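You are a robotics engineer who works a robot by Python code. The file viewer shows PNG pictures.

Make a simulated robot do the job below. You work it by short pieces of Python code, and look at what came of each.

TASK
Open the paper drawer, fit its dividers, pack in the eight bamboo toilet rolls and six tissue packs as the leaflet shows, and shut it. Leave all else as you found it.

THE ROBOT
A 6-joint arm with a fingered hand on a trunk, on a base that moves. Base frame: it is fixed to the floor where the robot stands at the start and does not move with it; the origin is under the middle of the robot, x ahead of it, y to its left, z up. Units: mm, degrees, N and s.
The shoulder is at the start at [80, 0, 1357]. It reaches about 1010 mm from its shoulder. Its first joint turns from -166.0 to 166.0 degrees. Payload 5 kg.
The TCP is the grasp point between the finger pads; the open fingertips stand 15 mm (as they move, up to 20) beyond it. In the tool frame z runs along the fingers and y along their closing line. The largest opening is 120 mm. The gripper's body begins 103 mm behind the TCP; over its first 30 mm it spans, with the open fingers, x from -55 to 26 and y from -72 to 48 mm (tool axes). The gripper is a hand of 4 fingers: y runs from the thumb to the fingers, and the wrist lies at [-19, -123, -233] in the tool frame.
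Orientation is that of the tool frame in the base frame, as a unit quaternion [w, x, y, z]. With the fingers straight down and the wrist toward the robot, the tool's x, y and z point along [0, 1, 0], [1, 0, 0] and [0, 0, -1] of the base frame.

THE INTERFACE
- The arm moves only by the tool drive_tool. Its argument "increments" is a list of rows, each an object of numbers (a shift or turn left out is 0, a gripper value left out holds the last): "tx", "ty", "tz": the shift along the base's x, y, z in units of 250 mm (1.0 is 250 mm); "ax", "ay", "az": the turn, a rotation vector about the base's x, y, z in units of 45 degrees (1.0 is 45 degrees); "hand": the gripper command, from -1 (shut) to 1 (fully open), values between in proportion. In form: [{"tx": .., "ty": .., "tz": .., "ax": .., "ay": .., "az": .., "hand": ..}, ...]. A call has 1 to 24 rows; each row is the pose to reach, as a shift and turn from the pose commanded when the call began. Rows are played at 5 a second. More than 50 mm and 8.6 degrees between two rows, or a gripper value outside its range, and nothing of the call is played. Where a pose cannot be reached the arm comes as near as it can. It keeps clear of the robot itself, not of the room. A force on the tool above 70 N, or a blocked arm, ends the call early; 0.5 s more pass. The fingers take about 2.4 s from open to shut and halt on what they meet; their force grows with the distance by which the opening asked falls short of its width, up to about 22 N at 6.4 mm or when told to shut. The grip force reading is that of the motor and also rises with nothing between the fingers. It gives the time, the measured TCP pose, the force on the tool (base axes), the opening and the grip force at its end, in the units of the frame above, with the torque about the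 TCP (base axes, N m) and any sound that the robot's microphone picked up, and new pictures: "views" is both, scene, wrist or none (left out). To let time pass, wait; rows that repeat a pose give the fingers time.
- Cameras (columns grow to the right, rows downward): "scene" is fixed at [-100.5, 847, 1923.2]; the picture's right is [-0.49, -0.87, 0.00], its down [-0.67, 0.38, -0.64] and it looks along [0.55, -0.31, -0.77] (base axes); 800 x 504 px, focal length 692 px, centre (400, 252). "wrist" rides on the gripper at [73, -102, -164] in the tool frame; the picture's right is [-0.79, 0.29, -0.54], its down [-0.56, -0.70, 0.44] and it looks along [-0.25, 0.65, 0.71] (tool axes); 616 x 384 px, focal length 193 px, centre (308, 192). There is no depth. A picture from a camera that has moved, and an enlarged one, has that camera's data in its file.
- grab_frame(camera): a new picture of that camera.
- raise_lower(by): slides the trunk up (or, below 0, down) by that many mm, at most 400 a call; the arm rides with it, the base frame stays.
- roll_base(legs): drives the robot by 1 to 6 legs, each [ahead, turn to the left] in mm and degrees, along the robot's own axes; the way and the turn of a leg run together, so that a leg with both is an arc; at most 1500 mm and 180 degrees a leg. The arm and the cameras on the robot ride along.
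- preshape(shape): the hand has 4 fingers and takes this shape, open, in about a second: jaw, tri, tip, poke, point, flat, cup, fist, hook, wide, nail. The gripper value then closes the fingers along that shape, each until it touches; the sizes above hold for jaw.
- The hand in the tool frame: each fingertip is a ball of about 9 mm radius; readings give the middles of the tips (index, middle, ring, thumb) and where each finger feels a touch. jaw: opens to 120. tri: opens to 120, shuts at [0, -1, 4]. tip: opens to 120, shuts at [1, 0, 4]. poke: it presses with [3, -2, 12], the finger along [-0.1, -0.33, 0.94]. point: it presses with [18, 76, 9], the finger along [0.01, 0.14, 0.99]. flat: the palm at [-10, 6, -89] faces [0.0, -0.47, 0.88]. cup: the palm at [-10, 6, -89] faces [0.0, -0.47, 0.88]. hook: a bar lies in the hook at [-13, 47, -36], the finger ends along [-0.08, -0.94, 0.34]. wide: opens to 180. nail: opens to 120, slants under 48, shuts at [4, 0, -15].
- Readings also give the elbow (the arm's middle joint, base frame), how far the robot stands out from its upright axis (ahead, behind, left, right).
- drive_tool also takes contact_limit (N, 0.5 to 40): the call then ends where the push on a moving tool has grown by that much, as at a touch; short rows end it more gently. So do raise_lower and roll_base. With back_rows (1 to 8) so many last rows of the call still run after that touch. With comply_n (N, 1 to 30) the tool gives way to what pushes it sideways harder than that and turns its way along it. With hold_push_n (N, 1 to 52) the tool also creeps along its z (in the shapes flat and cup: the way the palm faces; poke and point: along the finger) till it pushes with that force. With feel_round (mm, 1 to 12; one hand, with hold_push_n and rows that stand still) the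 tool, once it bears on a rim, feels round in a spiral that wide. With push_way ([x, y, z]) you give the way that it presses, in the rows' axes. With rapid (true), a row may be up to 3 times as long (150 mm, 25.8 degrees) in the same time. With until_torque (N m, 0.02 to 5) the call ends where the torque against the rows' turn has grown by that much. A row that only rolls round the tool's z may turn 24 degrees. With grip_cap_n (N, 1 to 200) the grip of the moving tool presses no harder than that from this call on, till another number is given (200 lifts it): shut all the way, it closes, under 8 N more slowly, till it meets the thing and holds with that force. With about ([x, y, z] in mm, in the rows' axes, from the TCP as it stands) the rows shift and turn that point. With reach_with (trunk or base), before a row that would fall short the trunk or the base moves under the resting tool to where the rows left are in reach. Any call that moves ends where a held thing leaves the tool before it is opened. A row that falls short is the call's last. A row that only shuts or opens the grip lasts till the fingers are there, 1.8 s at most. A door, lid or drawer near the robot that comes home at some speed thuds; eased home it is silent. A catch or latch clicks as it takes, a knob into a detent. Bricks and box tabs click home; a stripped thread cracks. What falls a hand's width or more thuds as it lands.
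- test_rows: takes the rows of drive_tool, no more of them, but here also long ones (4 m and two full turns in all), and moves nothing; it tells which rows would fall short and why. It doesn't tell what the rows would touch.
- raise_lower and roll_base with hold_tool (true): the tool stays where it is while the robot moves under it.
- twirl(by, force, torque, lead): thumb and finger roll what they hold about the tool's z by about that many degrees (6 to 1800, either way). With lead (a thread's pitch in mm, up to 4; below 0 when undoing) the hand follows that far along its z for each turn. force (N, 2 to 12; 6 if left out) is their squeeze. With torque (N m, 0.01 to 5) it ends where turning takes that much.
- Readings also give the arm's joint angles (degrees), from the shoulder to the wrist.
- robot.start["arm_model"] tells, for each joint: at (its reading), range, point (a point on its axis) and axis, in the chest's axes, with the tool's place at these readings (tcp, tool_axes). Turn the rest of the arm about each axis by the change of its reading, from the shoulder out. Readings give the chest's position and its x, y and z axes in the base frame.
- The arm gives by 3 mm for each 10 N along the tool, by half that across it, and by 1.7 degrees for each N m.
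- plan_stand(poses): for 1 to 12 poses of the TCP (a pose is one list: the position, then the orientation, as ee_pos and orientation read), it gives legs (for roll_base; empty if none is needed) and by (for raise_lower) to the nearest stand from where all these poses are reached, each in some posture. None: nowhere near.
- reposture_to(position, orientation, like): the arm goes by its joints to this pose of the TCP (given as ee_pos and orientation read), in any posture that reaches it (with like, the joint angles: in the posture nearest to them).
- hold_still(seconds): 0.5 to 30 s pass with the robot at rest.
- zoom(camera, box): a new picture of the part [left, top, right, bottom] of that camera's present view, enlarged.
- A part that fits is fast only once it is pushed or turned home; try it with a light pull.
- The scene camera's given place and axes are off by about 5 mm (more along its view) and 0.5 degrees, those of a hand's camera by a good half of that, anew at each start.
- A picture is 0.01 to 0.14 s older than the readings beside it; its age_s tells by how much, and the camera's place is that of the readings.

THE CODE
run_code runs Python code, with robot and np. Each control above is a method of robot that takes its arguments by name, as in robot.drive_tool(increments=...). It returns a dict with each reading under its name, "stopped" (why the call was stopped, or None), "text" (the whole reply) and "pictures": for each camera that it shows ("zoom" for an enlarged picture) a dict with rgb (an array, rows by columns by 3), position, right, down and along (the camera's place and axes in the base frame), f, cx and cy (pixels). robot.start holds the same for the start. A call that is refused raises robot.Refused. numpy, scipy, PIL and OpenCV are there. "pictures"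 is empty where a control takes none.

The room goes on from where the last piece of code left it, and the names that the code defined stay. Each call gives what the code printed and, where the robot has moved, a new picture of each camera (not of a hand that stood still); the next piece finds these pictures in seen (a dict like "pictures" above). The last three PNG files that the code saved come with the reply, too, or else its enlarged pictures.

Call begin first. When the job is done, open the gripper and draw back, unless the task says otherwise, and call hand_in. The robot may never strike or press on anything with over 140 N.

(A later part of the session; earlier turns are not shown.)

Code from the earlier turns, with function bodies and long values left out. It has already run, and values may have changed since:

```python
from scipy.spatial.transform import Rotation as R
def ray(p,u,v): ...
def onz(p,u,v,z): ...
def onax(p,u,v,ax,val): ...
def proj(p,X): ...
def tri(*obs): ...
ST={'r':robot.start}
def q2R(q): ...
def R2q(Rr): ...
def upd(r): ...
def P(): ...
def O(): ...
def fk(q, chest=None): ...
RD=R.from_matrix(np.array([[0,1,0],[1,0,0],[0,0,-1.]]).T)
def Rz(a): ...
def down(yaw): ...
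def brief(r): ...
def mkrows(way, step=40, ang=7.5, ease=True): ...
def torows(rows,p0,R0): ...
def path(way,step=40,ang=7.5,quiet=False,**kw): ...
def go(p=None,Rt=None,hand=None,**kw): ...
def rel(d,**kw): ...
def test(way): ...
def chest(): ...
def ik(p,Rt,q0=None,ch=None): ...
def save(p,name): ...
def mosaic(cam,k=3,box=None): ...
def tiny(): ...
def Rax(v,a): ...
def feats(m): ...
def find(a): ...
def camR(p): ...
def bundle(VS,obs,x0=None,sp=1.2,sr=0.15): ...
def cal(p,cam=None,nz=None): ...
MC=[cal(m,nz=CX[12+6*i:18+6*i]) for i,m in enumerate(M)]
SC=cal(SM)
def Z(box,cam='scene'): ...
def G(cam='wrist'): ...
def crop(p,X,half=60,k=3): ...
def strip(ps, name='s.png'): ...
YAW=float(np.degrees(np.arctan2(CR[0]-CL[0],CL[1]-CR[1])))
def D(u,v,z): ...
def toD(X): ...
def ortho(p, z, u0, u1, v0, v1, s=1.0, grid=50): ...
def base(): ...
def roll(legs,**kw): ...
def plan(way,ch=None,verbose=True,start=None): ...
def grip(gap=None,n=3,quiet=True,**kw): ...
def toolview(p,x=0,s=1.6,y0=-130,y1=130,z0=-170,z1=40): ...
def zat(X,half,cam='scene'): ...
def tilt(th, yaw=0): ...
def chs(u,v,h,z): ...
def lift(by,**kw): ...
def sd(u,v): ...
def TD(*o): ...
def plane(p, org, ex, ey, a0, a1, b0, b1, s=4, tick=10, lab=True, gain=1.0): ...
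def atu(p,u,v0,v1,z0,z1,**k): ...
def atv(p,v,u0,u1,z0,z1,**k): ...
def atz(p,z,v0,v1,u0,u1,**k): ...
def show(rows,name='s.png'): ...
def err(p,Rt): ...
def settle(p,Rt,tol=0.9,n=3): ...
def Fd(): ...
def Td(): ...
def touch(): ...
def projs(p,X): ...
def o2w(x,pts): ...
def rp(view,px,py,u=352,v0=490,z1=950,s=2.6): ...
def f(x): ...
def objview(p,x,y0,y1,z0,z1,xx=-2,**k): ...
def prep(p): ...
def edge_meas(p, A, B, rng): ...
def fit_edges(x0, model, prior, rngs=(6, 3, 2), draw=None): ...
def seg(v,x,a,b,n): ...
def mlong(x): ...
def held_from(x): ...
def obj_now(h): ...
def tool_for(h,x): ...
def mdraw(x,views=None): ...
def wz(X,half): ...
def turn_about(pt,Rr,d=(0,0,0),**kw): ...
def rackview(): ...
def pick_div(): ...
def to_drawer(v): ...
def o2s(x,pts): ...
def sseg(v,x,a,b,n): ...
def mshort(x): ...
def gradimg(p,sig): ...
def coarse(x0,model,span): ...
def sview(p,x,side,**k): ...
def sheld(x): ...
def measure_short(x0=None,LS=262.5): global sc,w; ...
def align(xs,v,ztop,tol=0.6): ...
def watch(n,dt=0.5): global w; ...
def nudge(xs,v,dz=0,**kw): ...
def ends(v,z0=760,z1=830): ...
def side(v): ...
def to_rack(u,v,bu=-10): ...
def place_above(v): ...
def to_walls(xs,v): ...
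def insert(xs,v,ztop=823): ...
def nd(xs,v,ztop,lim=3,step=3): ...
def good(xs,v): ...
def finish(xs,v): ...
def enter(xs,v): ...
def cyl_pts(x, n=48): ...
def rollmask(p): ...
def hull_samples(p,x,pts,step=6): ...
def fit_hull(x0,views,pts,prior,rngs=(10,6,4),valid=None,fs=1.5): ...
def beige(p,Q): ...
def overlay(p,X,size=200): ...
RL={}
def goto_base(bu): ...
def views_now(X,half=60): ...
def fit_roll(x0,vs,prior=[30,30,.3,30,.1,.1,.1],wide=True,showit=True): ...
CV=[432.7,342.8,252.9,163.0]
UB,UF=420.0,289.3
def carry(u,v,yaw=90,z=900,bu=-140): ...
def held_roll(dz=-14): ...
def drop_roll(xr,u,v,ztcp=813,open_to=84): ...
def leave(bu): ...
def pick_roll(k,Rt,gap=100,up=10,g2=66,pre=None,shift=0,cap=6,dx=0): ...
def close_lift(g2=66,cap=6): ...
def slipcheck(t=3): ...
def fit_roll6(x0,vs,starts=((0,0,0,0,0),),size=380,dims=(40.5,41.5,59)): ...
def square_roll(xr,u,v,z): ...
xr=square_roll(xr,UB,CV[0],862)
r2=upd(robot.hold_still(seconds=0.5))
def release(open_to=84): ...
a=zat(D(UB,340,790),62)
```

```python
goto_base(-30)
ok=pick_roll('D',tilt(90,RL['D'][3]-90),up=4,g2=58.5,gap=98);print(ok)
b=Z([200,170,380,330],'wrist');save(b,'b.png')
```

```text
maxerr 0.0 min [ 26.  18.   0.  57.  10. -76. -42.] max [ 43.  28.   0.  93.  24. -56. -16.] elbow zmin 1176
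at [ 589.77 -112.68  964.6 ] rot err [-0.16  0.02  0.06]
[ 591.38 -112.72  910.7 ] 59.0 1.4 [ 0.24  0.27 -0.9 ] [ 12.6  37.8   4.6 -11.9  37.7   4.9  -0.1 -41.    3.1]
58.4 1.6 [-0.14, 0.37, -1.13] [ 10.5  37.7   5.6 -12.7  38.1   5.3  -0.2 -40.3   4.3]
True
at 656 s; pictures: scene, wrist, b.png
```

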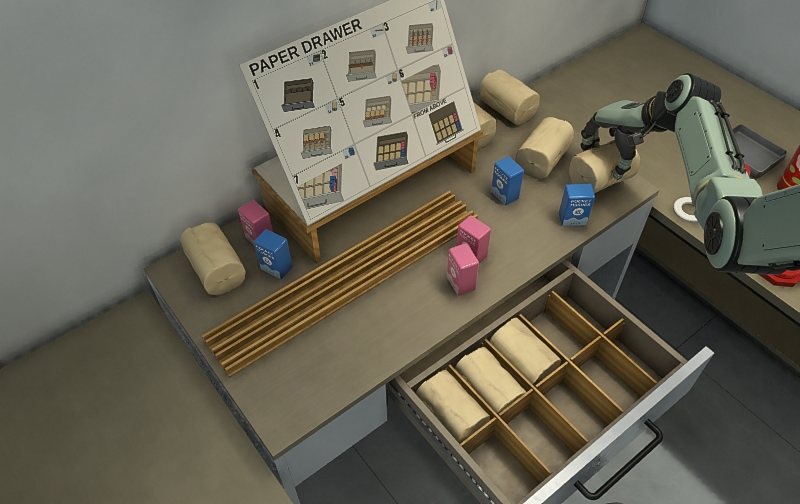

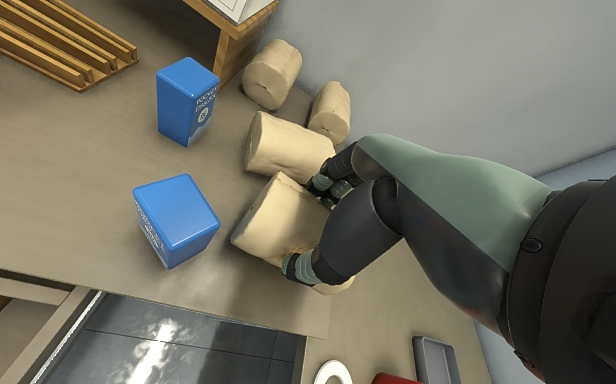

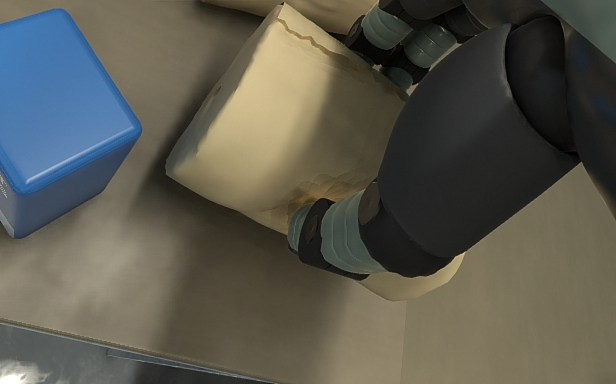

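```python
def held_roll(dz=-10):
    vs=[zat(P()-[0,0,15],55),Z([190,150,400,330],'wrist')];c=toD(P())
    return fit_roll6([c[0],c[1],c[2]+dz,0,0],vs,size=300,dims=(40.5,41.5,59.5))
def carry(u,v,yaw=90,z=885,bu=-140,via=[]):
    c=toD(P())
    way=[(D(c[0],c[1],1025),None,None)]+via+[(D(520,280,1025),tilt(90,0),None)]
    assert plan(way,verbose=False);path(way,step=25,ang=6,quiet=True);print('gap',ST['r']['finger_gap'],Fd())
    goto_base(bu)
    way=[(D(400,300,1000),tilt(90,yaw/6),None),(D(380,300,z+25),tilt(90,yaw/2),None),(D(u,v,z),tilt(90,yaw),None)]
    assert plan(way,verbose=False);path(way,step=25,ang=6,quiet=True);r=upd(robot.hold_still(seconds=0.6));print('gap',r['finger_gap'],r.get('mean force'),toD(P()))
carry(UB,CV[3],via=[(D(570,100,1025),tilt(90,0),None)])
xr=held_roll();colA=G()
```

```text
gap 58.1 [-0.05  1.02 -1.8 ]
gap 57.9 [0.03, 0.29, -1.24] [418.34 161.2  883.9 ]
roll [417.4  160.18 872.79  -0.27  40.5   41.5   59.5    7.09] 1.36
at 668 s; pictures: scene, wrist, r.png
```

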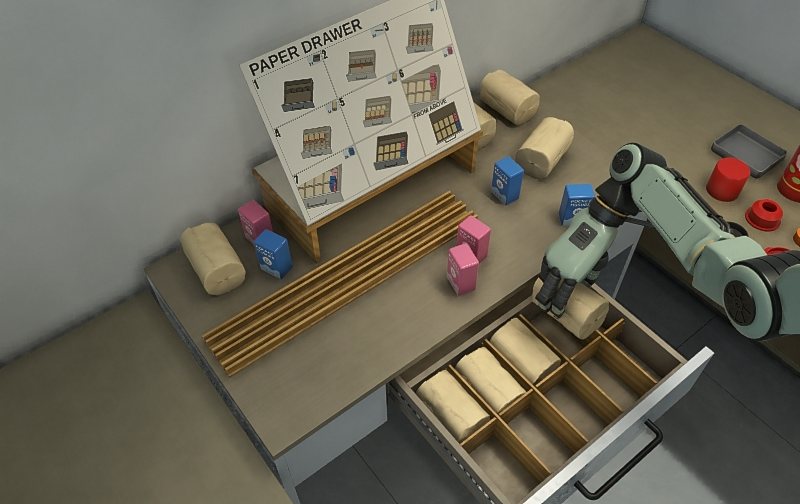

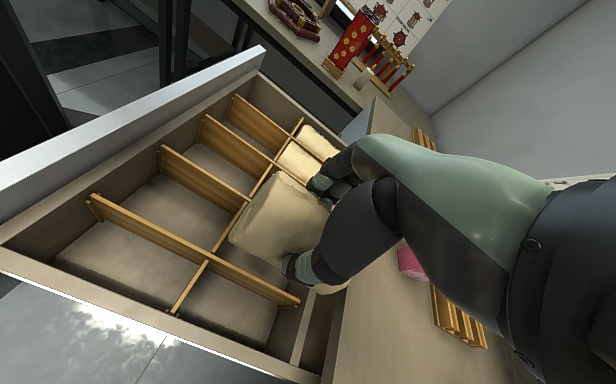

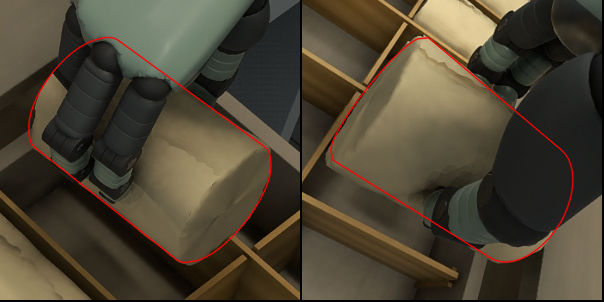

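```python
def drop_roll(xr,u,v,ztcp=814):
    Rr=Rz(YAW)*(Rz(xr[3])*Rax([0,1,0],xr[7])).inv()*Rz(-YAW)
    turn_about(D(*xr[:3]),Rr,D(u-xr[0],v-xr[1],-15),step=10,ang=3,quiet=True)
    r=rel([0,0,ztcp-P()[2]],contact_limit=3,step=5,quiet=True);r2=upd(robot.hold_still(seconds=0.5));print(toD(P()),r2.get('mean force'),r2['finger_gap'])
    if (r['stopped'] and P()[2]>ztcp+8) or r2.get('mean force')[2]>0.6: return False
    release();return True
if drop_roll(xr,UB-1,CV[3]-1):
    go(D(320,163,900),tilt(90,105),quiet=True);c1_=G()
    go(D(330,380,900),tilt(90,115),quiet=True);c2_=G()
    cs=strip([c1_,c2_],'c.png');print(base())
```

```text
[419.64 165.16 814.7 ] [0.22, -0.18, -1.02] 57.8
[-142.56  267.4     0.1 ]
at 681 s; pictures: scene, wrist, c.png
```

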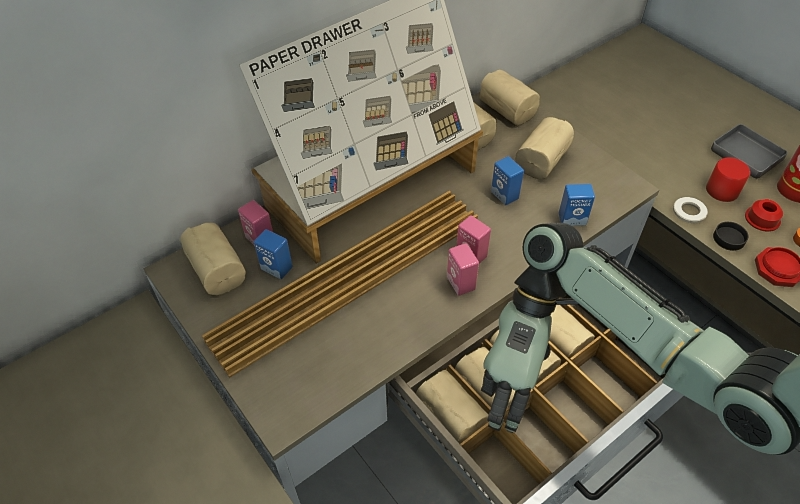

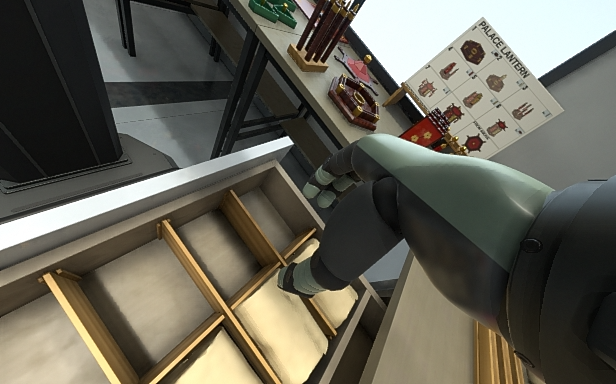

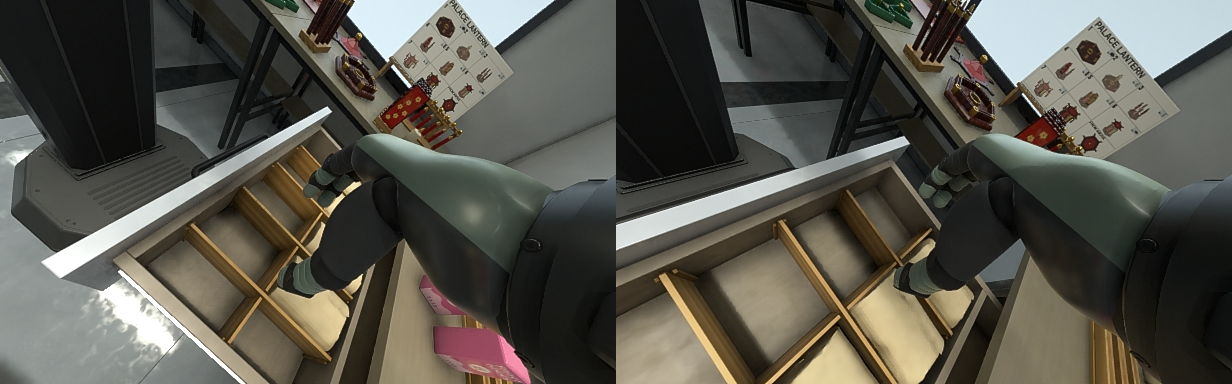

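```python
TD((cs[0],155,148),(cs[1],738,160));TD((cs[0],83,172),(cs[1],632,186))
def Rg(yaw,back=0,lean=0):
    # tool y along heading yaw; hand leaning toward the robot by back, and to the left by lean
    return Rz(YAW)*Rax([1,0,0],-lean)*Rax([0,1,0],-back)*Rz(yaw)*RD
print(toD(Rg(0,20,10).apply([0,0,-1])))
def best_ik(p,Rt,ch):
    out=[]
    for q0 in ([0,20,0,80,0,-70,0],[0,20,0,80,40,-70,-90],[0,20,0,80,-40,-70,90]):
        q,e,pts=ik(p,Rt,q0,ch);out.append((e,q,pts))
    return min(out,key=lambda a:a[0])
for k,Rt in [('E',Rg(18.6)),('F',Rg(-90,20)),('G',Rg(-90,20,-30)),('H',Rg(85,25,10)),('H',Rg(-95,20,0))]:
    for bu,zc in ((60,1553),(120,1553),(120,1430),(160,1430)):
        x=RL[k];e,q,pts=best_ik(D(x[0],x[1],910),Rt,chs(bu,267,0,zc));print(k,bu,zc,round(e),q.round(),toD(pts[3]).round(),toD(pts[5]).round())
```

```text
[-235.62  389.79  226.26] [3.8, 3.8]
[-207.7   153.88  271.66] [2.2, 2.2]
[-0.34  0.16  0.93]
E 60 1553 0 [ 41.  43.   0.  30.  38. -58. -75.] [ 371.   69. 1280.] [ 610. -135. 1143.]
E 120 1553 0 [ 44.  31.   0.  52.  35. -68. -72.] [ 372.   98. 1223.] [ 610. -135. 1143.]
E 120 1430 0 [ 44.  30.   0.  75.  33. -86. -60.] [ 368.  102. 1095.] [ 610. -135. 1143.]
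E 160 1430 0 [ 47.  25.   0.  82.  33. -90. -61.] [ 382.  112. 1079.] [ 610. -135. 1143.]
F 60 1553 74 [ 24.  52.   0.  12. -44. -35. 102.] [ 455.  125. 1334.] [ 719.    7. 1151.]
F 120 1553 31 [ 26.  51.   0.  12. -45. -35. 102.] [ 506.  119. 1326.] [ 762.   -5. 1135.]
F 120 1430 0 [ 25.  46.   0.  43. -30. -58.  81.] [ 487.  131. 1172.] [ 793.  -14. 1122.]
F 160 1430 0 [ 27.  37.   0.  58. -27. -63.  75.] [ 488.  141. 1130.] [ 793.  -14. 1122.]
G 60 1553 45 [ 22.  54.   0.  12.  -4. -44.  82.] [ 465.  134. 1344.] [ 738.   22. 1169.]
G 120 1553 3 [ 25.  53.   0.  12.  -2. -46.  78.] [ 516.  122. 1337.] [ 780.    2. 1156.]
G 120 1430 0 [ 25.  42.   0.  56.  -1. -79.  77.] [ 472.  142. 1152.] [ 783.    0. 1155.]
G 160 1430 0 [ 26.  35.   0.  68.  -1. -85.  75.] [ 478.  150. 1119.] [ 783.    0. 1155.]
H 60 1553 67 [-23.  53.   0.  12.  31. -30. -94.] [ 462.  405. 1342.] [ 731.  521. 1165.]
H 120 1553 24 [-25.  52.   0.  12.  29. -31. -91.] [ 513.  413. 1334.] [ 775.  535. 1151.]
H 120 1430 0 [-25.  46.   0.  45.  18. -58. -76.] [ 490.  401. 1175.] [ 799.  545. 1143.]
H 160 1430 0 [-26.  38.   0.  60.  16. -64. -72.] [ 493.  392. 1134.] [ 799.  545. 1143.]
H 60 1553 140 [-35.  55.   0.  12. -38. -66. 147.] [ 433.  470. 1354.] [ 679.  640. 1187.]
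H 120 1553 105 [-38.  54.   0.  12. -37. -70. 150.] [ 479.  483. 1347.] [ 713.  664. 1175.]
H 120 1430 62 [-38.  62.   0.  12. -37. -82. 146.] [ 497.  502. 1276.] [ 745.  699. 1148.]
H 160 1430 40 [-41.  62.   0.  12. -37. -85. 148.] [ 527.  512. 1273.] [ 767.  718. 1141.]
at 681 s; pictures: none, as the robot has not moved
```

```python
leave(100)
ok=pick_roll('E',tilt(90,RL['E'][3]-90),up=4,g2=58.5,gap=98,dx=-1.5);print(ok)
b=Z([200,170,380,330],'wrist');save(b,'b.png')
```

```text
maxerr 0.0 min [  4.  -0.   0.  47.   4. -85. -73.] max [ 44.  34.   0. 120.  35. -66.  -6.] elbow zmin 1144
at [721.02 -78.8  962.2 ] rot err [ 0.07  0.09 -0.23]
[719.49 -76.85 909.6 ] 59.1 1.8 [0.03 0.2  0.3 ] [ 11.   39.    4.  -11.6  37.9   4.8   0.6 -40.1   4.1]
59.8 5.6 [-0.22, -0.05, -1.29] [ 11.4  39.2   5.1 -11.6  37.9   4.8   0.1 -40.5   4.4]
True
at 701 s; pictures: scene, wrist, b.png
```

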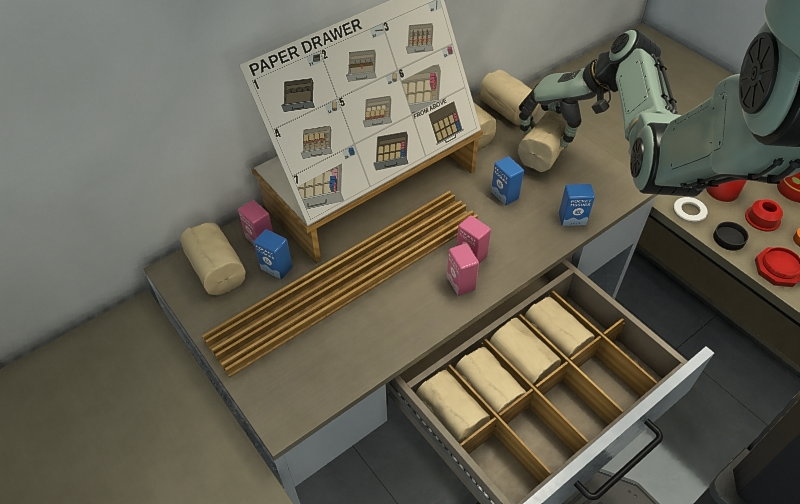

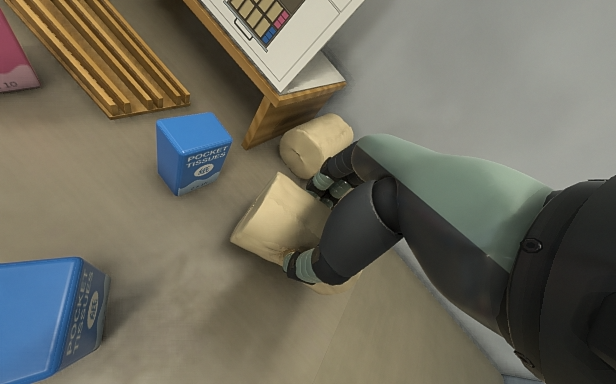

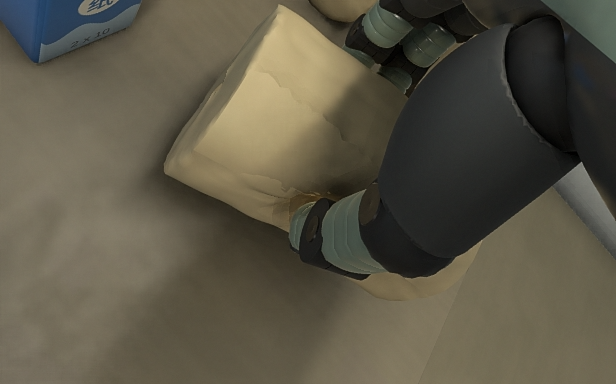

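```python
def carry(u,v,Rend,z=885,bu=-170,via=[],Rmid=None,zc=1553):
    c=toD(P());Rmid=Rmid or tilt(90,0)
    way=via+[(D(max(520,min(670,base()[0]+590)),230,1025),Rmid,None)]
    assert plan(way,verbose=False);path(way,step=25,ang=6,quiet=True);print('gap',ST['r']['finger_gap'],Fd())
    dz=zc-ST['r']['chest position'][2]
    if abs(dz)>10: upd(robot.raise_lower(by=float(dz),hold_tool=True))
    goto_base(bu)
    dv=(Rend*Rmid.inv()).as_rotvec();Ri=lambda t:R.from_rotvec(dv*t)*Rmid
    way=[(D(380,280,1000),Ri(1/6),None),(D(340,280,z+30),Ri(.5),None),(D(u,v,z+20),Ri(.9),None),(D(u,v,z),Rend,None)]
    assert plan(way);path(way,step=25,ang=6,quiet=True);r=upd(robot.hold_still(seconds=0.6));print('gap',r['finger_gap'],r.get('mean force'),toD(P()))
c=toD(P())
carry(UF,CV[1],tilt(90,90),bu=-190,via=[(D(c[0],c[1],1025),None,None)])
xr=held_roll()
```

```text
gap 59.1 [ 0.88 -0.23 -0.9 ]
maxerr 0.0 min [  6.   1.   0.  85.   9. -95. -94.] max [ 13.   6.   0. 113.  37. -76. -14.] elbow zmin 1143
gap 57.8 [0.33, 0.26, -1.22] [288.15 343.28 885.9 ]
roll [286.02 339.98 875.52  -0.18  40.5   41.5   59.5    1.83] 1.16
at 714 s; pictures: scene, wrist, r.png
```

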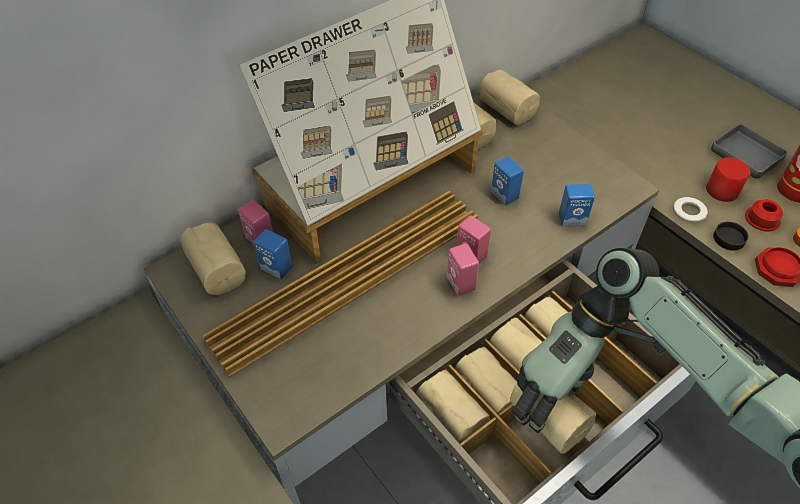

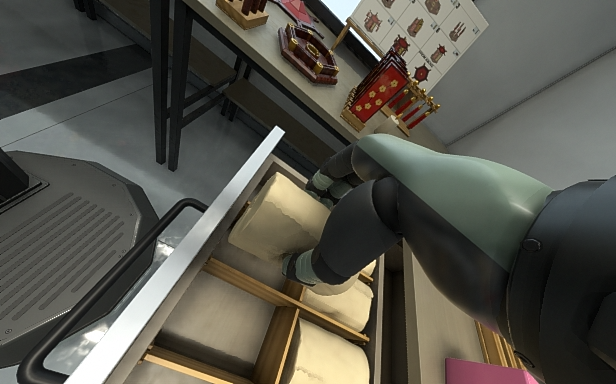

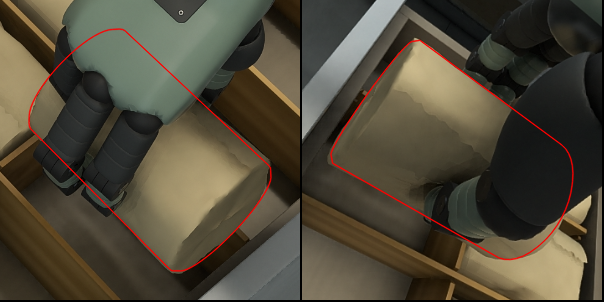

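```python
print(drop_roll(xr,UF,CV[1]-1))
def hand_spheres(g):
    h=g/2+9;t=np.clip((g-40)/80,0,1);L=lambda a,b,c:np.interp(g,[40,80,120],[a,b,c])
    S=[(0,-h,4,11),(1,-L(40,56,62),-21,13),(2,-L(44,55,56),-42,13),(3,-L(50,53,49),-62,15),(3,-40,-92,19),(3,-32,-120,18),
       (11,h,5,11),(11,L(40,56,64),-14,12),(11,L(48,54,56),-44,12),(11,40,-97,13),
       (-11,h,5,11),(-11,L(45,64,78),-10,12),(-11,L(58,69,76),-44,12),(-12,45,-92,13),(-35,45,-85,14),(-35,30,-55,13),(-33,-8,-65,11),
       (5,0,-115,24),(-33,0,-115,24),(5,-45,-135,27),(-30,-45,-135,27),(-15,-75,-165,38),(-19,-100,-200,40),(-19,-123,-233,55),(73,-102,-164,24),(40,-95,-170,15)]
    return np.array(S,float)
def sdbox(Q,lo,hi):
    d=np.maximum(np.array(lo)-Q,Q-np.array(hi));return np.linalg.norm(np.maximum(d,0),axis=1)+np.minimum(d.max(1),0)
def sdrot(Q,c,yaw,half):
    return sdbox(Rz(-yaw).apply(Q-np.array(c)),-np.array(half),half)
la_=np.arctan2(938-786,1241-976)
def sdleaf(Q):
    l=Rax([0,1,0],-np.degrees(la_)).apply(Q-[786,0,976]);return sdbox(l,[0,55,0],[6,476,308])
OBS={'shelf':lambda Q:sdbox(Q,[784,50,959],[985,481,974]),'legR':lambda Q:sdbox(Q,[788,58,861],[985,74,960]),'legL':lambda Q:sdbox(Q,[788,457,861],[985,473,960]),
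     'leaf':sdleaf,'wall':lambda Q:983-Q[:,0],'desk':lambda Q:sdbox(Q,[503,-209,843],[985,740,861]),
     'pinkL':lambda Q:sdrot(Q,[893,527,902],5,[26,19,42]),'blueL':lambda Q:sdrot(Q,[813,541,902],21,[26,19,42]),'blueR':lambda Q:sdrot(Q,[693,60,902],0,[26,19,42])}
def clear(p,Rt,g,obs=OBS,n=4):
    S=hand_spheres(g);Q=toD(Rt.apply(S[:,:3])+p);o=[]
    for k,f in obs.items():
        d=f(Q)-S[:,3];o.append((round(float(d.min())),k,int(d.argmin())))
    return sorted(o)[:n]
for k,Rt in [('F',Rg(-90,20)),('G',Rg(-90,20,-25)),('G',Rg(-90,20,-33)),('G',Rg(-90,28,-30)),('G',Rg(-90,35,-30)),('H',Rg(85,25,0)),('H',Rg(85,25,10)),('H',Rg(85,20,10))]:
    x=RL[k];p=D(x[0],x[1],905)-Rt.apply([0,0,4.5]);print(k,clear(p,Rt,96),clear(p-50*Rt.apply([0,0,1]),Rt,96,n=2))
```

```text
[290.48 346.07 814.5 ] [0.04, -0.44, -1.22] 58.6
True
F [(29, 'desk', 10), (42, 'leaf', 23), (57, 'wall', 24), (103, 'shelf', 21)] [(66, 'leaf', 24), (74, 'wall', 24)]
G [(-4, 'legR', 0), (-2, 'shelf', 1), (5, 'desk', 10), (20, 'leaf', 24)] [(8, 'shelf', 0), (18, 'legR', 0)]
G [(-2, 'desk', 10), (0, 'legR', 0), (2, 'shelf', 1), (44, 'leaf', 21)] [(17, 'shelf', 0), (29, 'legR', 0)]
G [(-2, 'legR', 0), (-1, 'shelf', 1), (0, 'desk', 10), (34, 'leaf', 24)] [(12, 'shelf', 0), (22, 'legR', 0)]
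G [(-2, 'legR', 0), (-1, 'desk', 10), (-1, 'shelf', 1), (35, 'leaf', 24)] [(11, 'shelf', 0), (20, 'legR', 0)]
H [(14, 'pinkL', 1), (15, 'leaf', 23), (17, 'blueL', 3), (30, 'desk', 6)] [(18, 'pinkL', 0), (22, 'blueL', 1)]
H [(17, 'pinkL', 0), (20, 'desk', 6), (25, 'blueL', 2), (46, 'leaf', 23)] [(28, 'blueL', 0), (29, 'pinkL', 0)]
H [(17, 'pinkL', 0), (20, 'desk', 6), (28, 'blueL', 2), (37, 'leaf', 23)] [(30, 'pinkL', 0), (32, 'blueL', 0)]
at 722 s; pictures: scene, wrist
```

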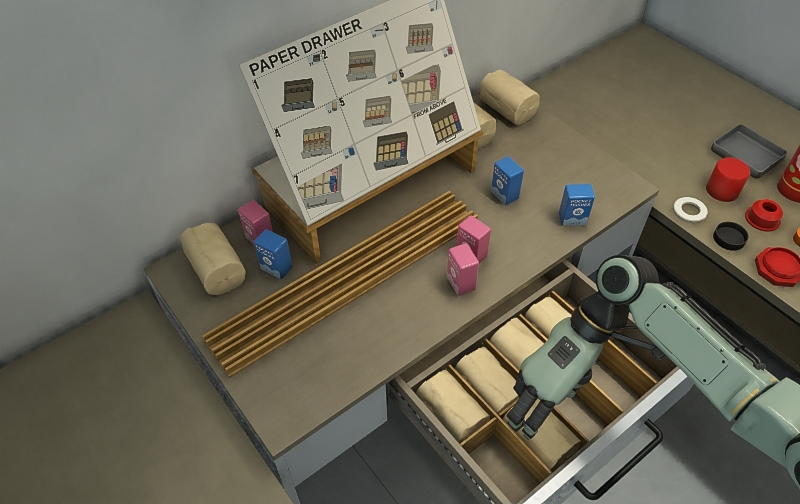

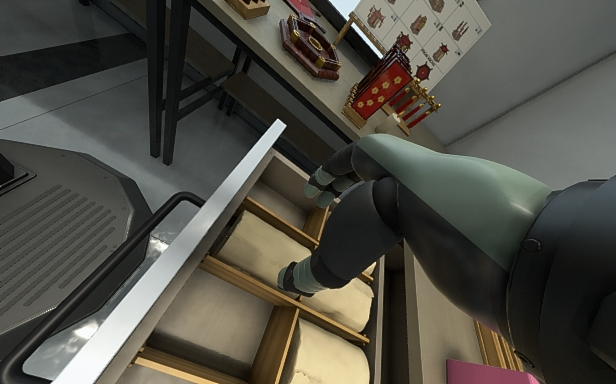

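```python
def path_clear(way,g):
    return min(clear(p,Rt,g,n=1)[0] for p,Rt,h in mkrows(way,20,5))
c=toD(P())
path([(D(c[0],c[1],905),None,None),(D(340,330,930),tilt(90,45),None),(D(380,400,1060),tilt(90,10),None)],quiet=True)
goto_base(135);upd(robot.raise_lower(by=float(1430-ST['r']['chest position'][2]),hold_tool=True));print(base(),toD(P()))
RH=Rg(85,25,10);x=RL['H'];pH=D(x[0],x[1],905)-RH.apply([0,0,4.5]);zt_=RH.apply([0,0,1])
way=[(D(720,600,1060),Rg(40,15,5),None),(pH-130*zt_,RH,None)]
print(plan(way+[(pH,RH,None)]),path_clear(way+[(pH,RH,None)],98))
```

```text
[137.35 264.67   0.1 ] [ 710.54  402.5  1061.2 ]
maxerr 0.0 min [ -35.   16.    0.   53.   -6. -101.  -74.] max [-20.  42.   0. 125.  17. -61.  -1.] elbow zmin 1049
True (16, 'pinkL', 0)
at 731 s; pictures: scene, wrist
```

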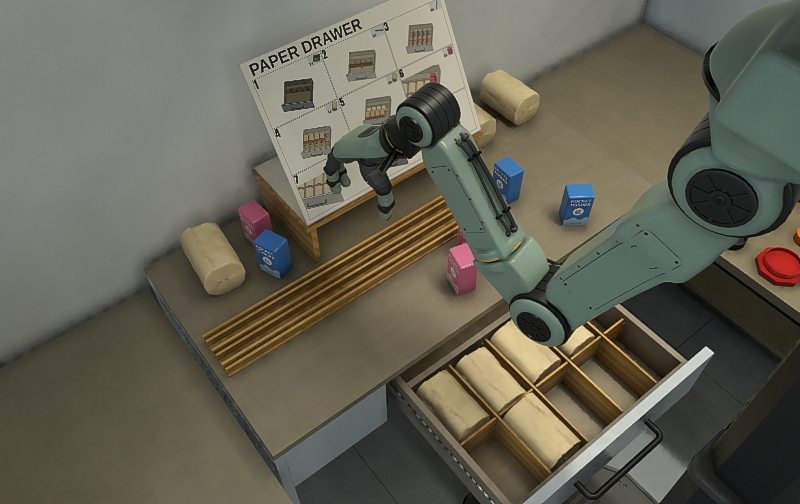

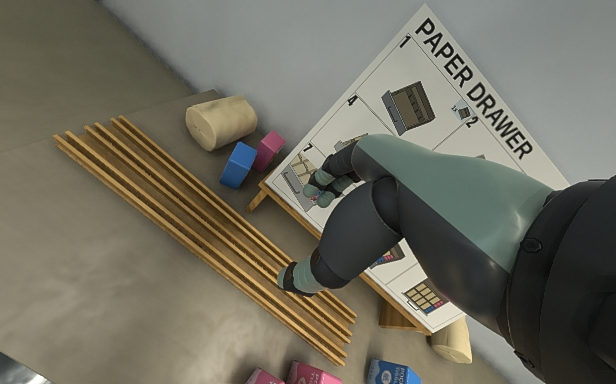

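```python
v1=wz(D(890,629,901),45);v0=zat(D(890,629,901),50)
grip(98);path(way,step=25,ang=6,quiet=True);upd(robot.hold_still(seconds=0.5))
v2=wz(D(890,629,901),75)
xh=fit_roll6([890,629,901,-5,0],[v0,v1,v2],size=330,dims=(40.5,40.5,59.5))
```

```text
roll [888.64 629.68 899.51  -5.56  40.5   40.5   59.5   -0.63] 1.59
at 736 s; pictures: scene, wrist, r.png
```

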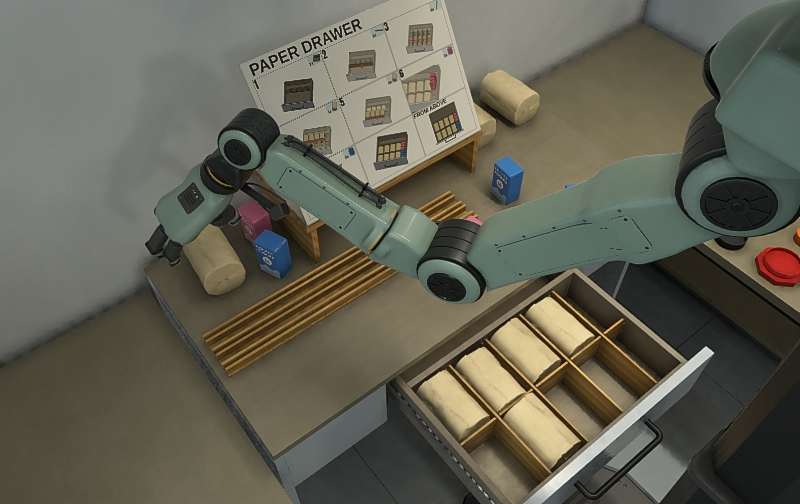

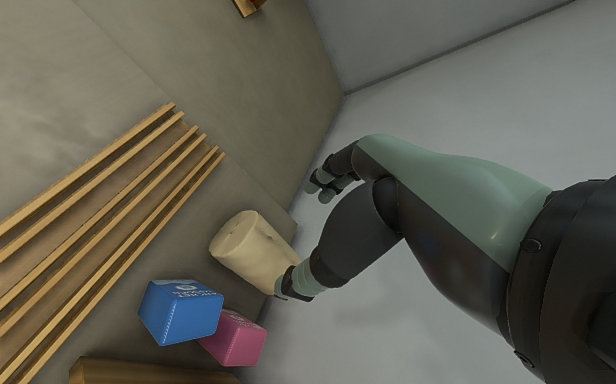

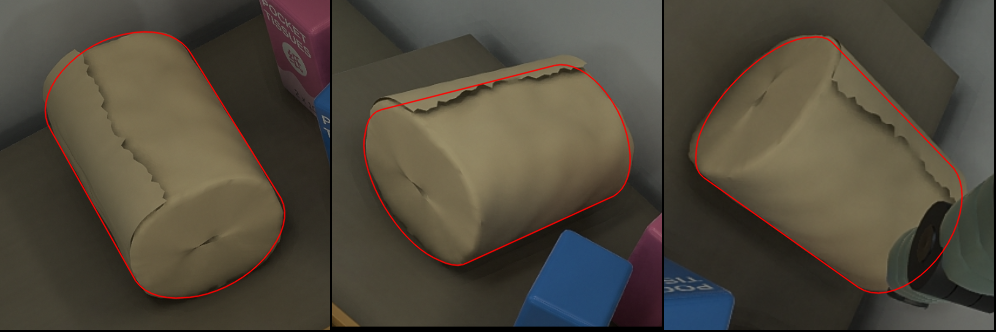

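```python
def pick_tilted(c,Rt,g2=58.5):
    p=c-Rt.apply([0,0,4.5]);zt_=Rt.apply([0,0,1])
    go(p-55*zt_,Rt,step=20,quiet=True);settle(p-55*zt_,Rt,tol=1.5,n=1)
    r=go(p,Rt,contact_limit=3,step=10,quiet=True)
    if r['stopped']: return False
    return close_lift(g2,6)
print(pick_tilted(D(889.5,629.7,903.5),RH))
b=Z([200,170,380,330],'wrist');save(b,'b.png')
```

```text
at [864.21 639.49 956.8 ] rot err [-0.33  0.04  0.25]
[885.74 631.26 905.7 ] 58.1 0.5 [0.65 0.31 0.1 ] [ 11.3  39.4   4.9 -11.7  38.3   5.4   0.  -40.6   3.3]
58.5 0.9 [-0.15, 0.04, -1.39] [ 11.3  39.4   4.9 -10.7  36.6   5.1  -0.2 -40.3   2.4]
True
at 748 s; pictures: scene, wrist, b.png
```

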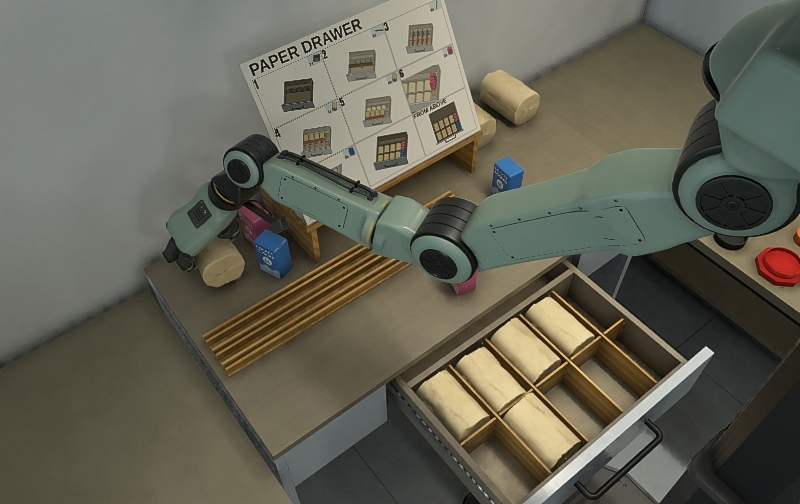

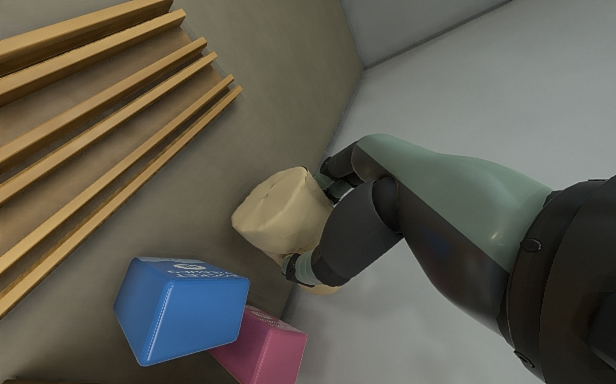

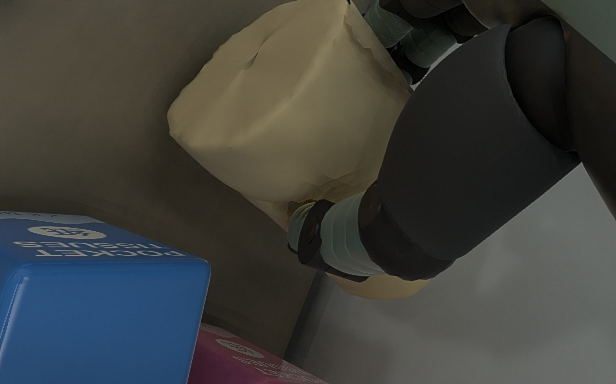

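```python
RH2=Rg(90,25,0)
way=[(P()-90*RH.apply([0,0,1]),RH,None),(D(730,600,1020),RH,None),(D(690,430,1015),RH2,None)]
print(path_clear(way,58));assert plan(way);path(way,step=25,ang=6,quiet=True)
upd(robot.raise_lower(by=float(1520-ST['r']['chest position'][2]),hold_tool=True));goto_base(-220)
way=[(D(305,CV[0],920),RH2,None),(D(UF,CV[0],890),RH2,None)]
assert plan(way);path(way,step=25,quiet=True);r=upd(robot.hold_still(seconds=0.5));print(r['finger_gap'],r.get('mean force'))
xr=held_roll()
```

```text
(38, 'blueL', 1)
maxerr 0.0 min [ -30.   11.    0.   67.   12. -101.  -76.] max [ -5.  40.   0. 121.  35. -73. -61.] elbow zmin 1036
maxerr 0.0 min [ -7.  -5.   0. 101.  35. -82. -96.] max [ -6.   1.   0. 108.  36. -71. -89.] elbow zmin 1112
59.0 [-0.1, -0.19, -1.28]
roll [290.65 429.64 886.06  -1.29  40.5   41.5   59.5   -2.83] 1.28
at 760 s; pictures: scene, wrist, r.png
```

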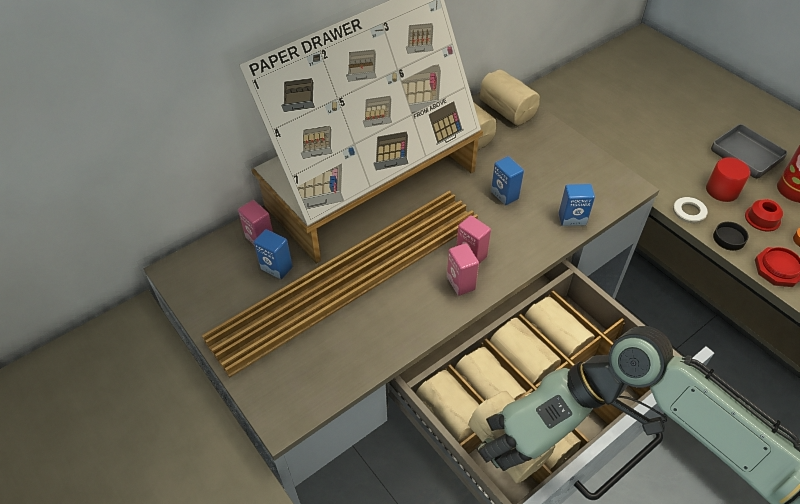

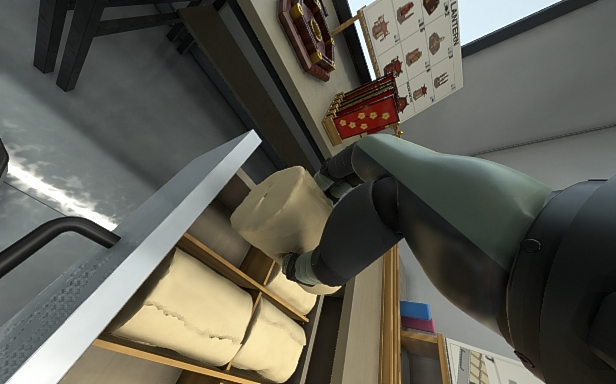

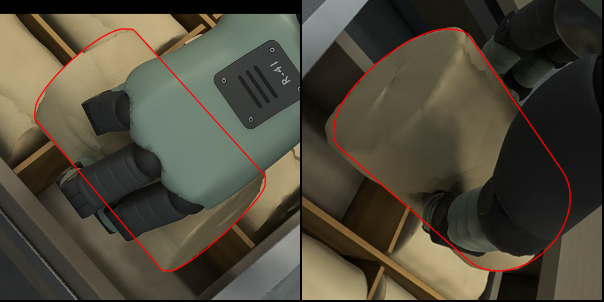

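```python
def drop_roll(xr,u,v,ztcp=814,lean=0):
    Rr=Rz(YAW)*Rax([1,0,0],-lean)*(Rz(xr[3])*Rax([0,1,0],xr[7])).inv()*Rz(-YAW)
    turn_about(D(*xr[:3]),Rr,D(u-xr[0],v-xr[1],-15),step=10,ang=3,quiet=True)
    r=rel([0,0,ztcp-P()[2]],contact_limit=3,step=5,quiet=True);r2=upd(robot.hold_still(seconds=0.5));print(toD(P()),r2.get('mean force'),r2['finger_gap'])
    if (r['stopped'] and P()[2]>ztcp+8) or r2.get('mean force')[2]>0.6: return False
    release();return True
print(drop_roll(xr,UF,CV[0]-1,ztcp=821,lean=-10))
```

```text
[286.75 433.05 821.2 ] [-0.01, 0.14, -1.6] 58.9
True
at 770 s; pictures: scene, wrist
```

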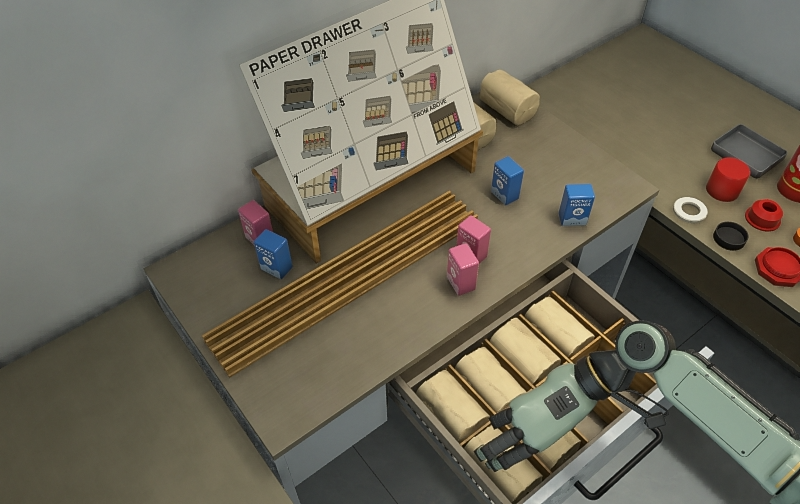

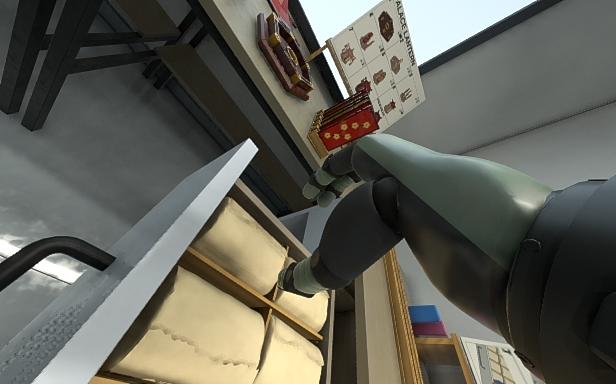

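```python
def to_far(v=100):
    c=toD(P());Rn=Rg(-10,5);dv=(Rn*O().inv()).as_rotvec();R0=O()
    way=[(D(c[0]+15,c[1],930),None,None),(D(350,280,980),R.from_rotvec(dv*.5)*R0,None),(D(330,v,1060),Rn,None)]
    assert plan(way);path(way,quiet=True)
    goto_base(135);upd(robot.raise_lower(by=float(1430-ST['r']['chest position'][2]),hold_tool=True));print(base(),toD(P()))
to_far()
RF=Rg(-90,20);x=RL['F'];pF=D(x[0],x[1],905)-RF.apply([0,0,4.5]);zt_=RF.apply([0,0,1])
way=[(D(740,-80,1060),Rg(-45,15),None),(pF-130*zt_,RF,None)]
ok=plan(way+[(pF,RF,None)]);pc=path_clear(way+[(pF,RF,None)],98);print(ok,pc)
if ok and pc[0]>10:
    grip(98);path(way[:1],step=25,ang=6,quiet=True);v1=wz(D(891,-137,901),55);g1=wz(D(883,0,901),70)
    path(way[1:],step=25,ang=6,quiet=True);upd(robot.hold_still(seconds=0.5))
    v2=wz(D(891,-137,901),75)
    xh=fit_roll6([891,-137,901,0,0],[SC,MC[2],v1,v2],size=280,dims=(40.5,40.5,59.5))
```

```text
maxerr 0.0 min [ -1.  -4.   0. 101.  12. -85. -97.] max [ 27.   3.   0. 122.  47. -70. -13.] elbow zmin 1111
[142.25 266.37   0.5 ] [ 684.38  105.64 1061.1 ]
maxerr 0.0 min [ 27.  13.   0.  50. -29. -96.  -5.] max [ 37.  41.   0. 126.  11. -61.  78.] elbow zmin 1042
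True (29, 'desk', 10)
roll [ 891.75 -138.07  899.39   -0.18   40.5    40.5    59.5     1.5 ] 1.51
at 784 s; pictures: scene, wrist, r.png
```

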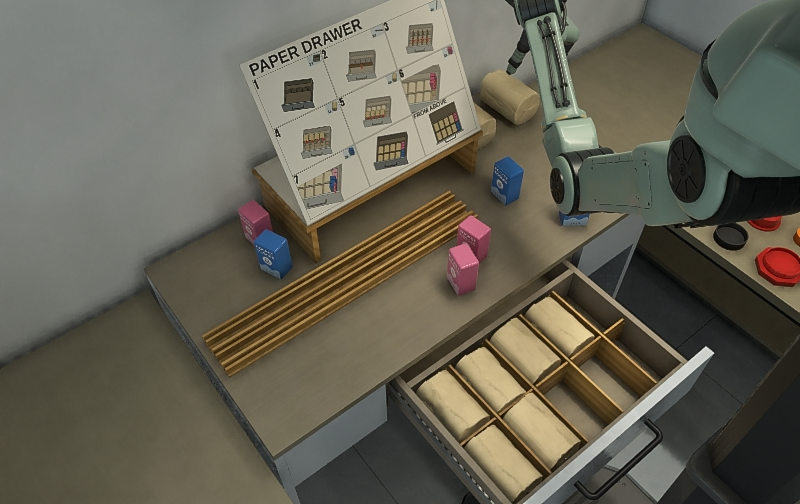

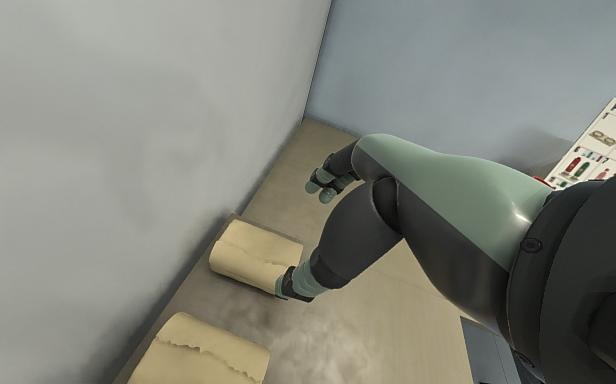

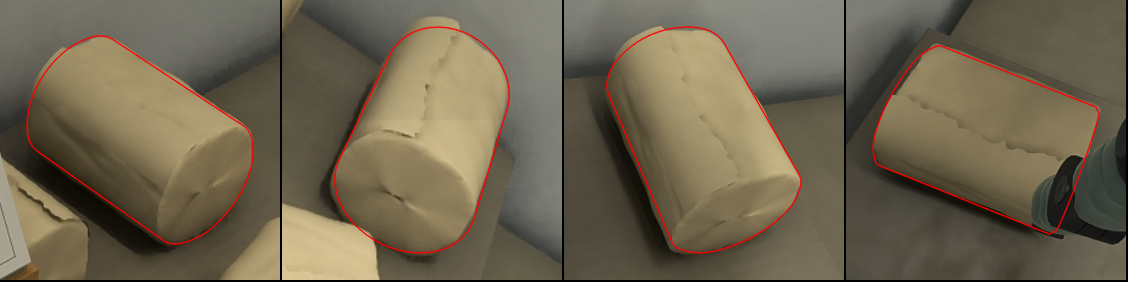

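```python
def far_to_front(Rt,v,Rend):
    way=[(P()-90*Rt.apply([0,0,1]),Rt,None),(D(740,-70,1020),Rend,None),(D(690,130,1020),Rend,None)]
    print(path_clear(way,58));assert plan(way);path(way,step=25,ang=6,quiet=True)
    upd(robot.raise_lower(by=float(1520-ST['r']['chest position'][2]),hold_tool=True));goto_base(-220)
    way=[(D(305,v,920),Rend,None),(D(UF,v,890),Rend,None)]
    assert plan(way);path(way,step=25,quiet=True);r=upd(robot.hold_still(seconds=0.5));print(r['finger_gap'],r.get('mean force'))
if pick_tilted(D(891.5,-138,903.5),RF):
    far_to_front(RF,CV[3],RF);xr=held_roll()
```

```text
at [ 871.37 -138.1   958.4 ] rot err [-0.16 -0.12 -0.01]
[ 888.68 -137.93  909.7 ] 59.0 1.4 [-0.84 -1.59  0.9 ] [ 11.3  38.8   5.3 -10.5  39.    5.    0.3 -40.4   4.4]
58.0 1.8 [0.07, -0.18, -1.45] [ 10.9  38.6   3.4 -12.3  39.2   5.4  -0.4 -39.1   2.9]
(57, 'blueR', 10)
maxerr 0.0 min [   3.    8.    0.   66.  -38. -107.   61.] max [ 28.  39.   0. 124. -24. -72.  75.] elbow zmin 1032
maxerr 0.0 min [ -3.  -7.   0. 102. -39. -89.  91.] max [ -0.  -2.   0. 110. -37. -81. 102.] elbow zmin 1109
59.1 [0.23, -0.14, -1.49]
roll [280.2  190.95 915.17   0.33  40.5   41.5   59.5   -2.74] 1.17
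at 807 s; pictures: scene, wrist, r.png
```

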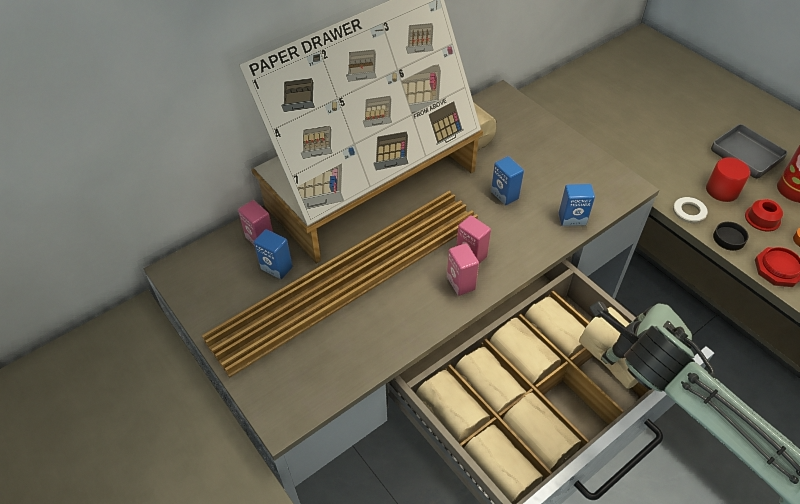

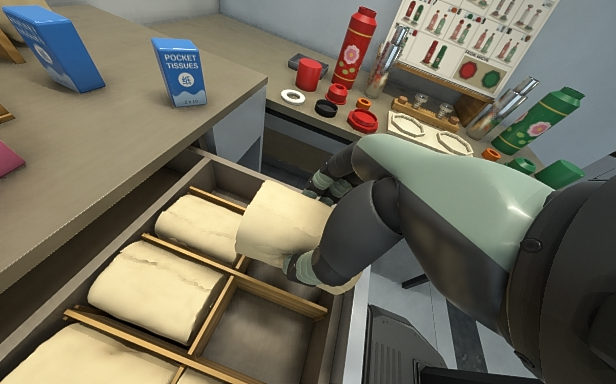

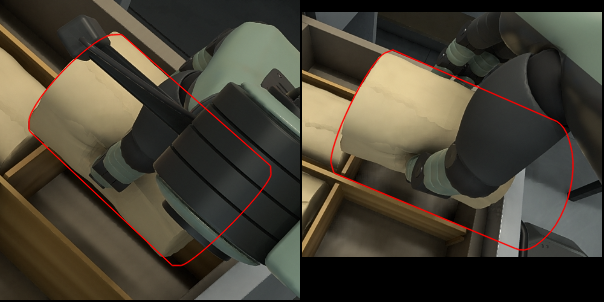

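```python
def held_roll2(dv=3,dz=-7):
    vs=[zat(P()-[0,0,15],55),Z([190,150,400,330],'wrist')];c=toD(P())
    dims=(40.5,41.5,59.5);full=lambda y: np.r_[y[:4],dims,y[4]];pts=lambda y: cyl_pts(full(y))
    y,e=fit_hull([c[0]+1.5,c[1]+dv,c[2]+dz,0,0],vs,pts,[3,.5,.5,3,5],rngs=(22,16,12,8,6),valid=beige,fs=3)
    x=full(y);print(c,x,e);show([[overlay(p,cyl_pts(x),450) for p in vs]],'r.png');return x
xr=held_roll2()
```

```text
[290.4  164.13 889.2 ] [293.22 167.15 879.62   0.87  40.5   41.5   59.5   -7.08] 1.6148596965776105
at 807 s; pictures: r.png
```

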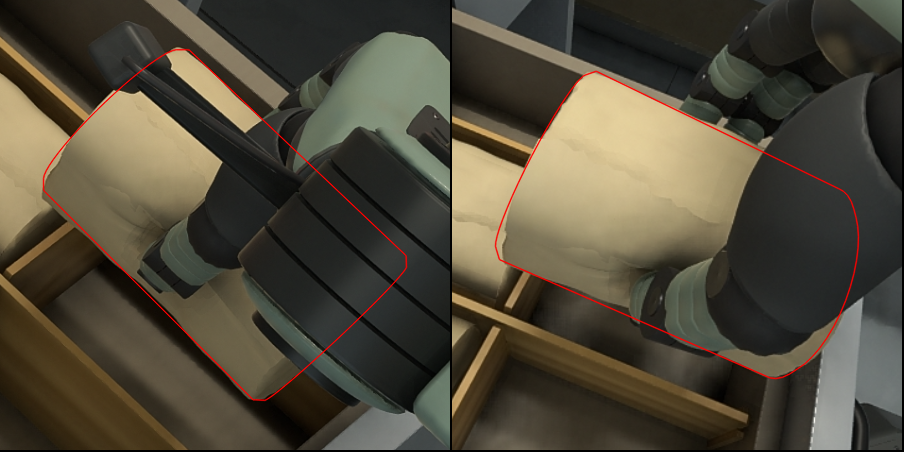

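```python
if drop_roll(xr,UF,CV[3]+0.5,ztcp=817):
    to_far(60)
    way=[(D(760,-90,1030),Rg(-10,20),None)]
    assert plan(way) and path_clear(way,84)[0]>10;path(way,quiet=True);upd(robot.hold_still(seconds=0.5))
    g2_=wz(D(883,10,915),80)
    xg=fit_roll6([883,0,901,0,0],[MC[0],MC[2],g1,g2_],size=280,dims=(40.5,40.5,59.5))
    show([[atu(p,823,120,-60,850,1000,s=3,tick=10,gain=1.5) for p in (g1,g2_)]])
```

```text
[286.51 160.36 817.  ] [-0.04, -0.09, -1.32] 59.1
maxerr 0.0 min [-14.  -2.   0. 104. -38. -93. -17.] max [ 32.   7.   0. 121.  15. -77.  92.] elbow zmin 1110
[132.87 269.28   0.7 ] [ 683.43   62.92 1058.3 ]
maxerr 0.0 min [ 38.  16.   0.  98.  21. -90. -30.] max [ 46.  22.   0. 117.  33. -73. -18.] elbow zmin 1051
roll [888.84  -0.14 897.98  -0.74  40.5   40.5   59.5   -1.89] 1.33
at 826 s; pictures: scene, wrist, r.png, s.png
```

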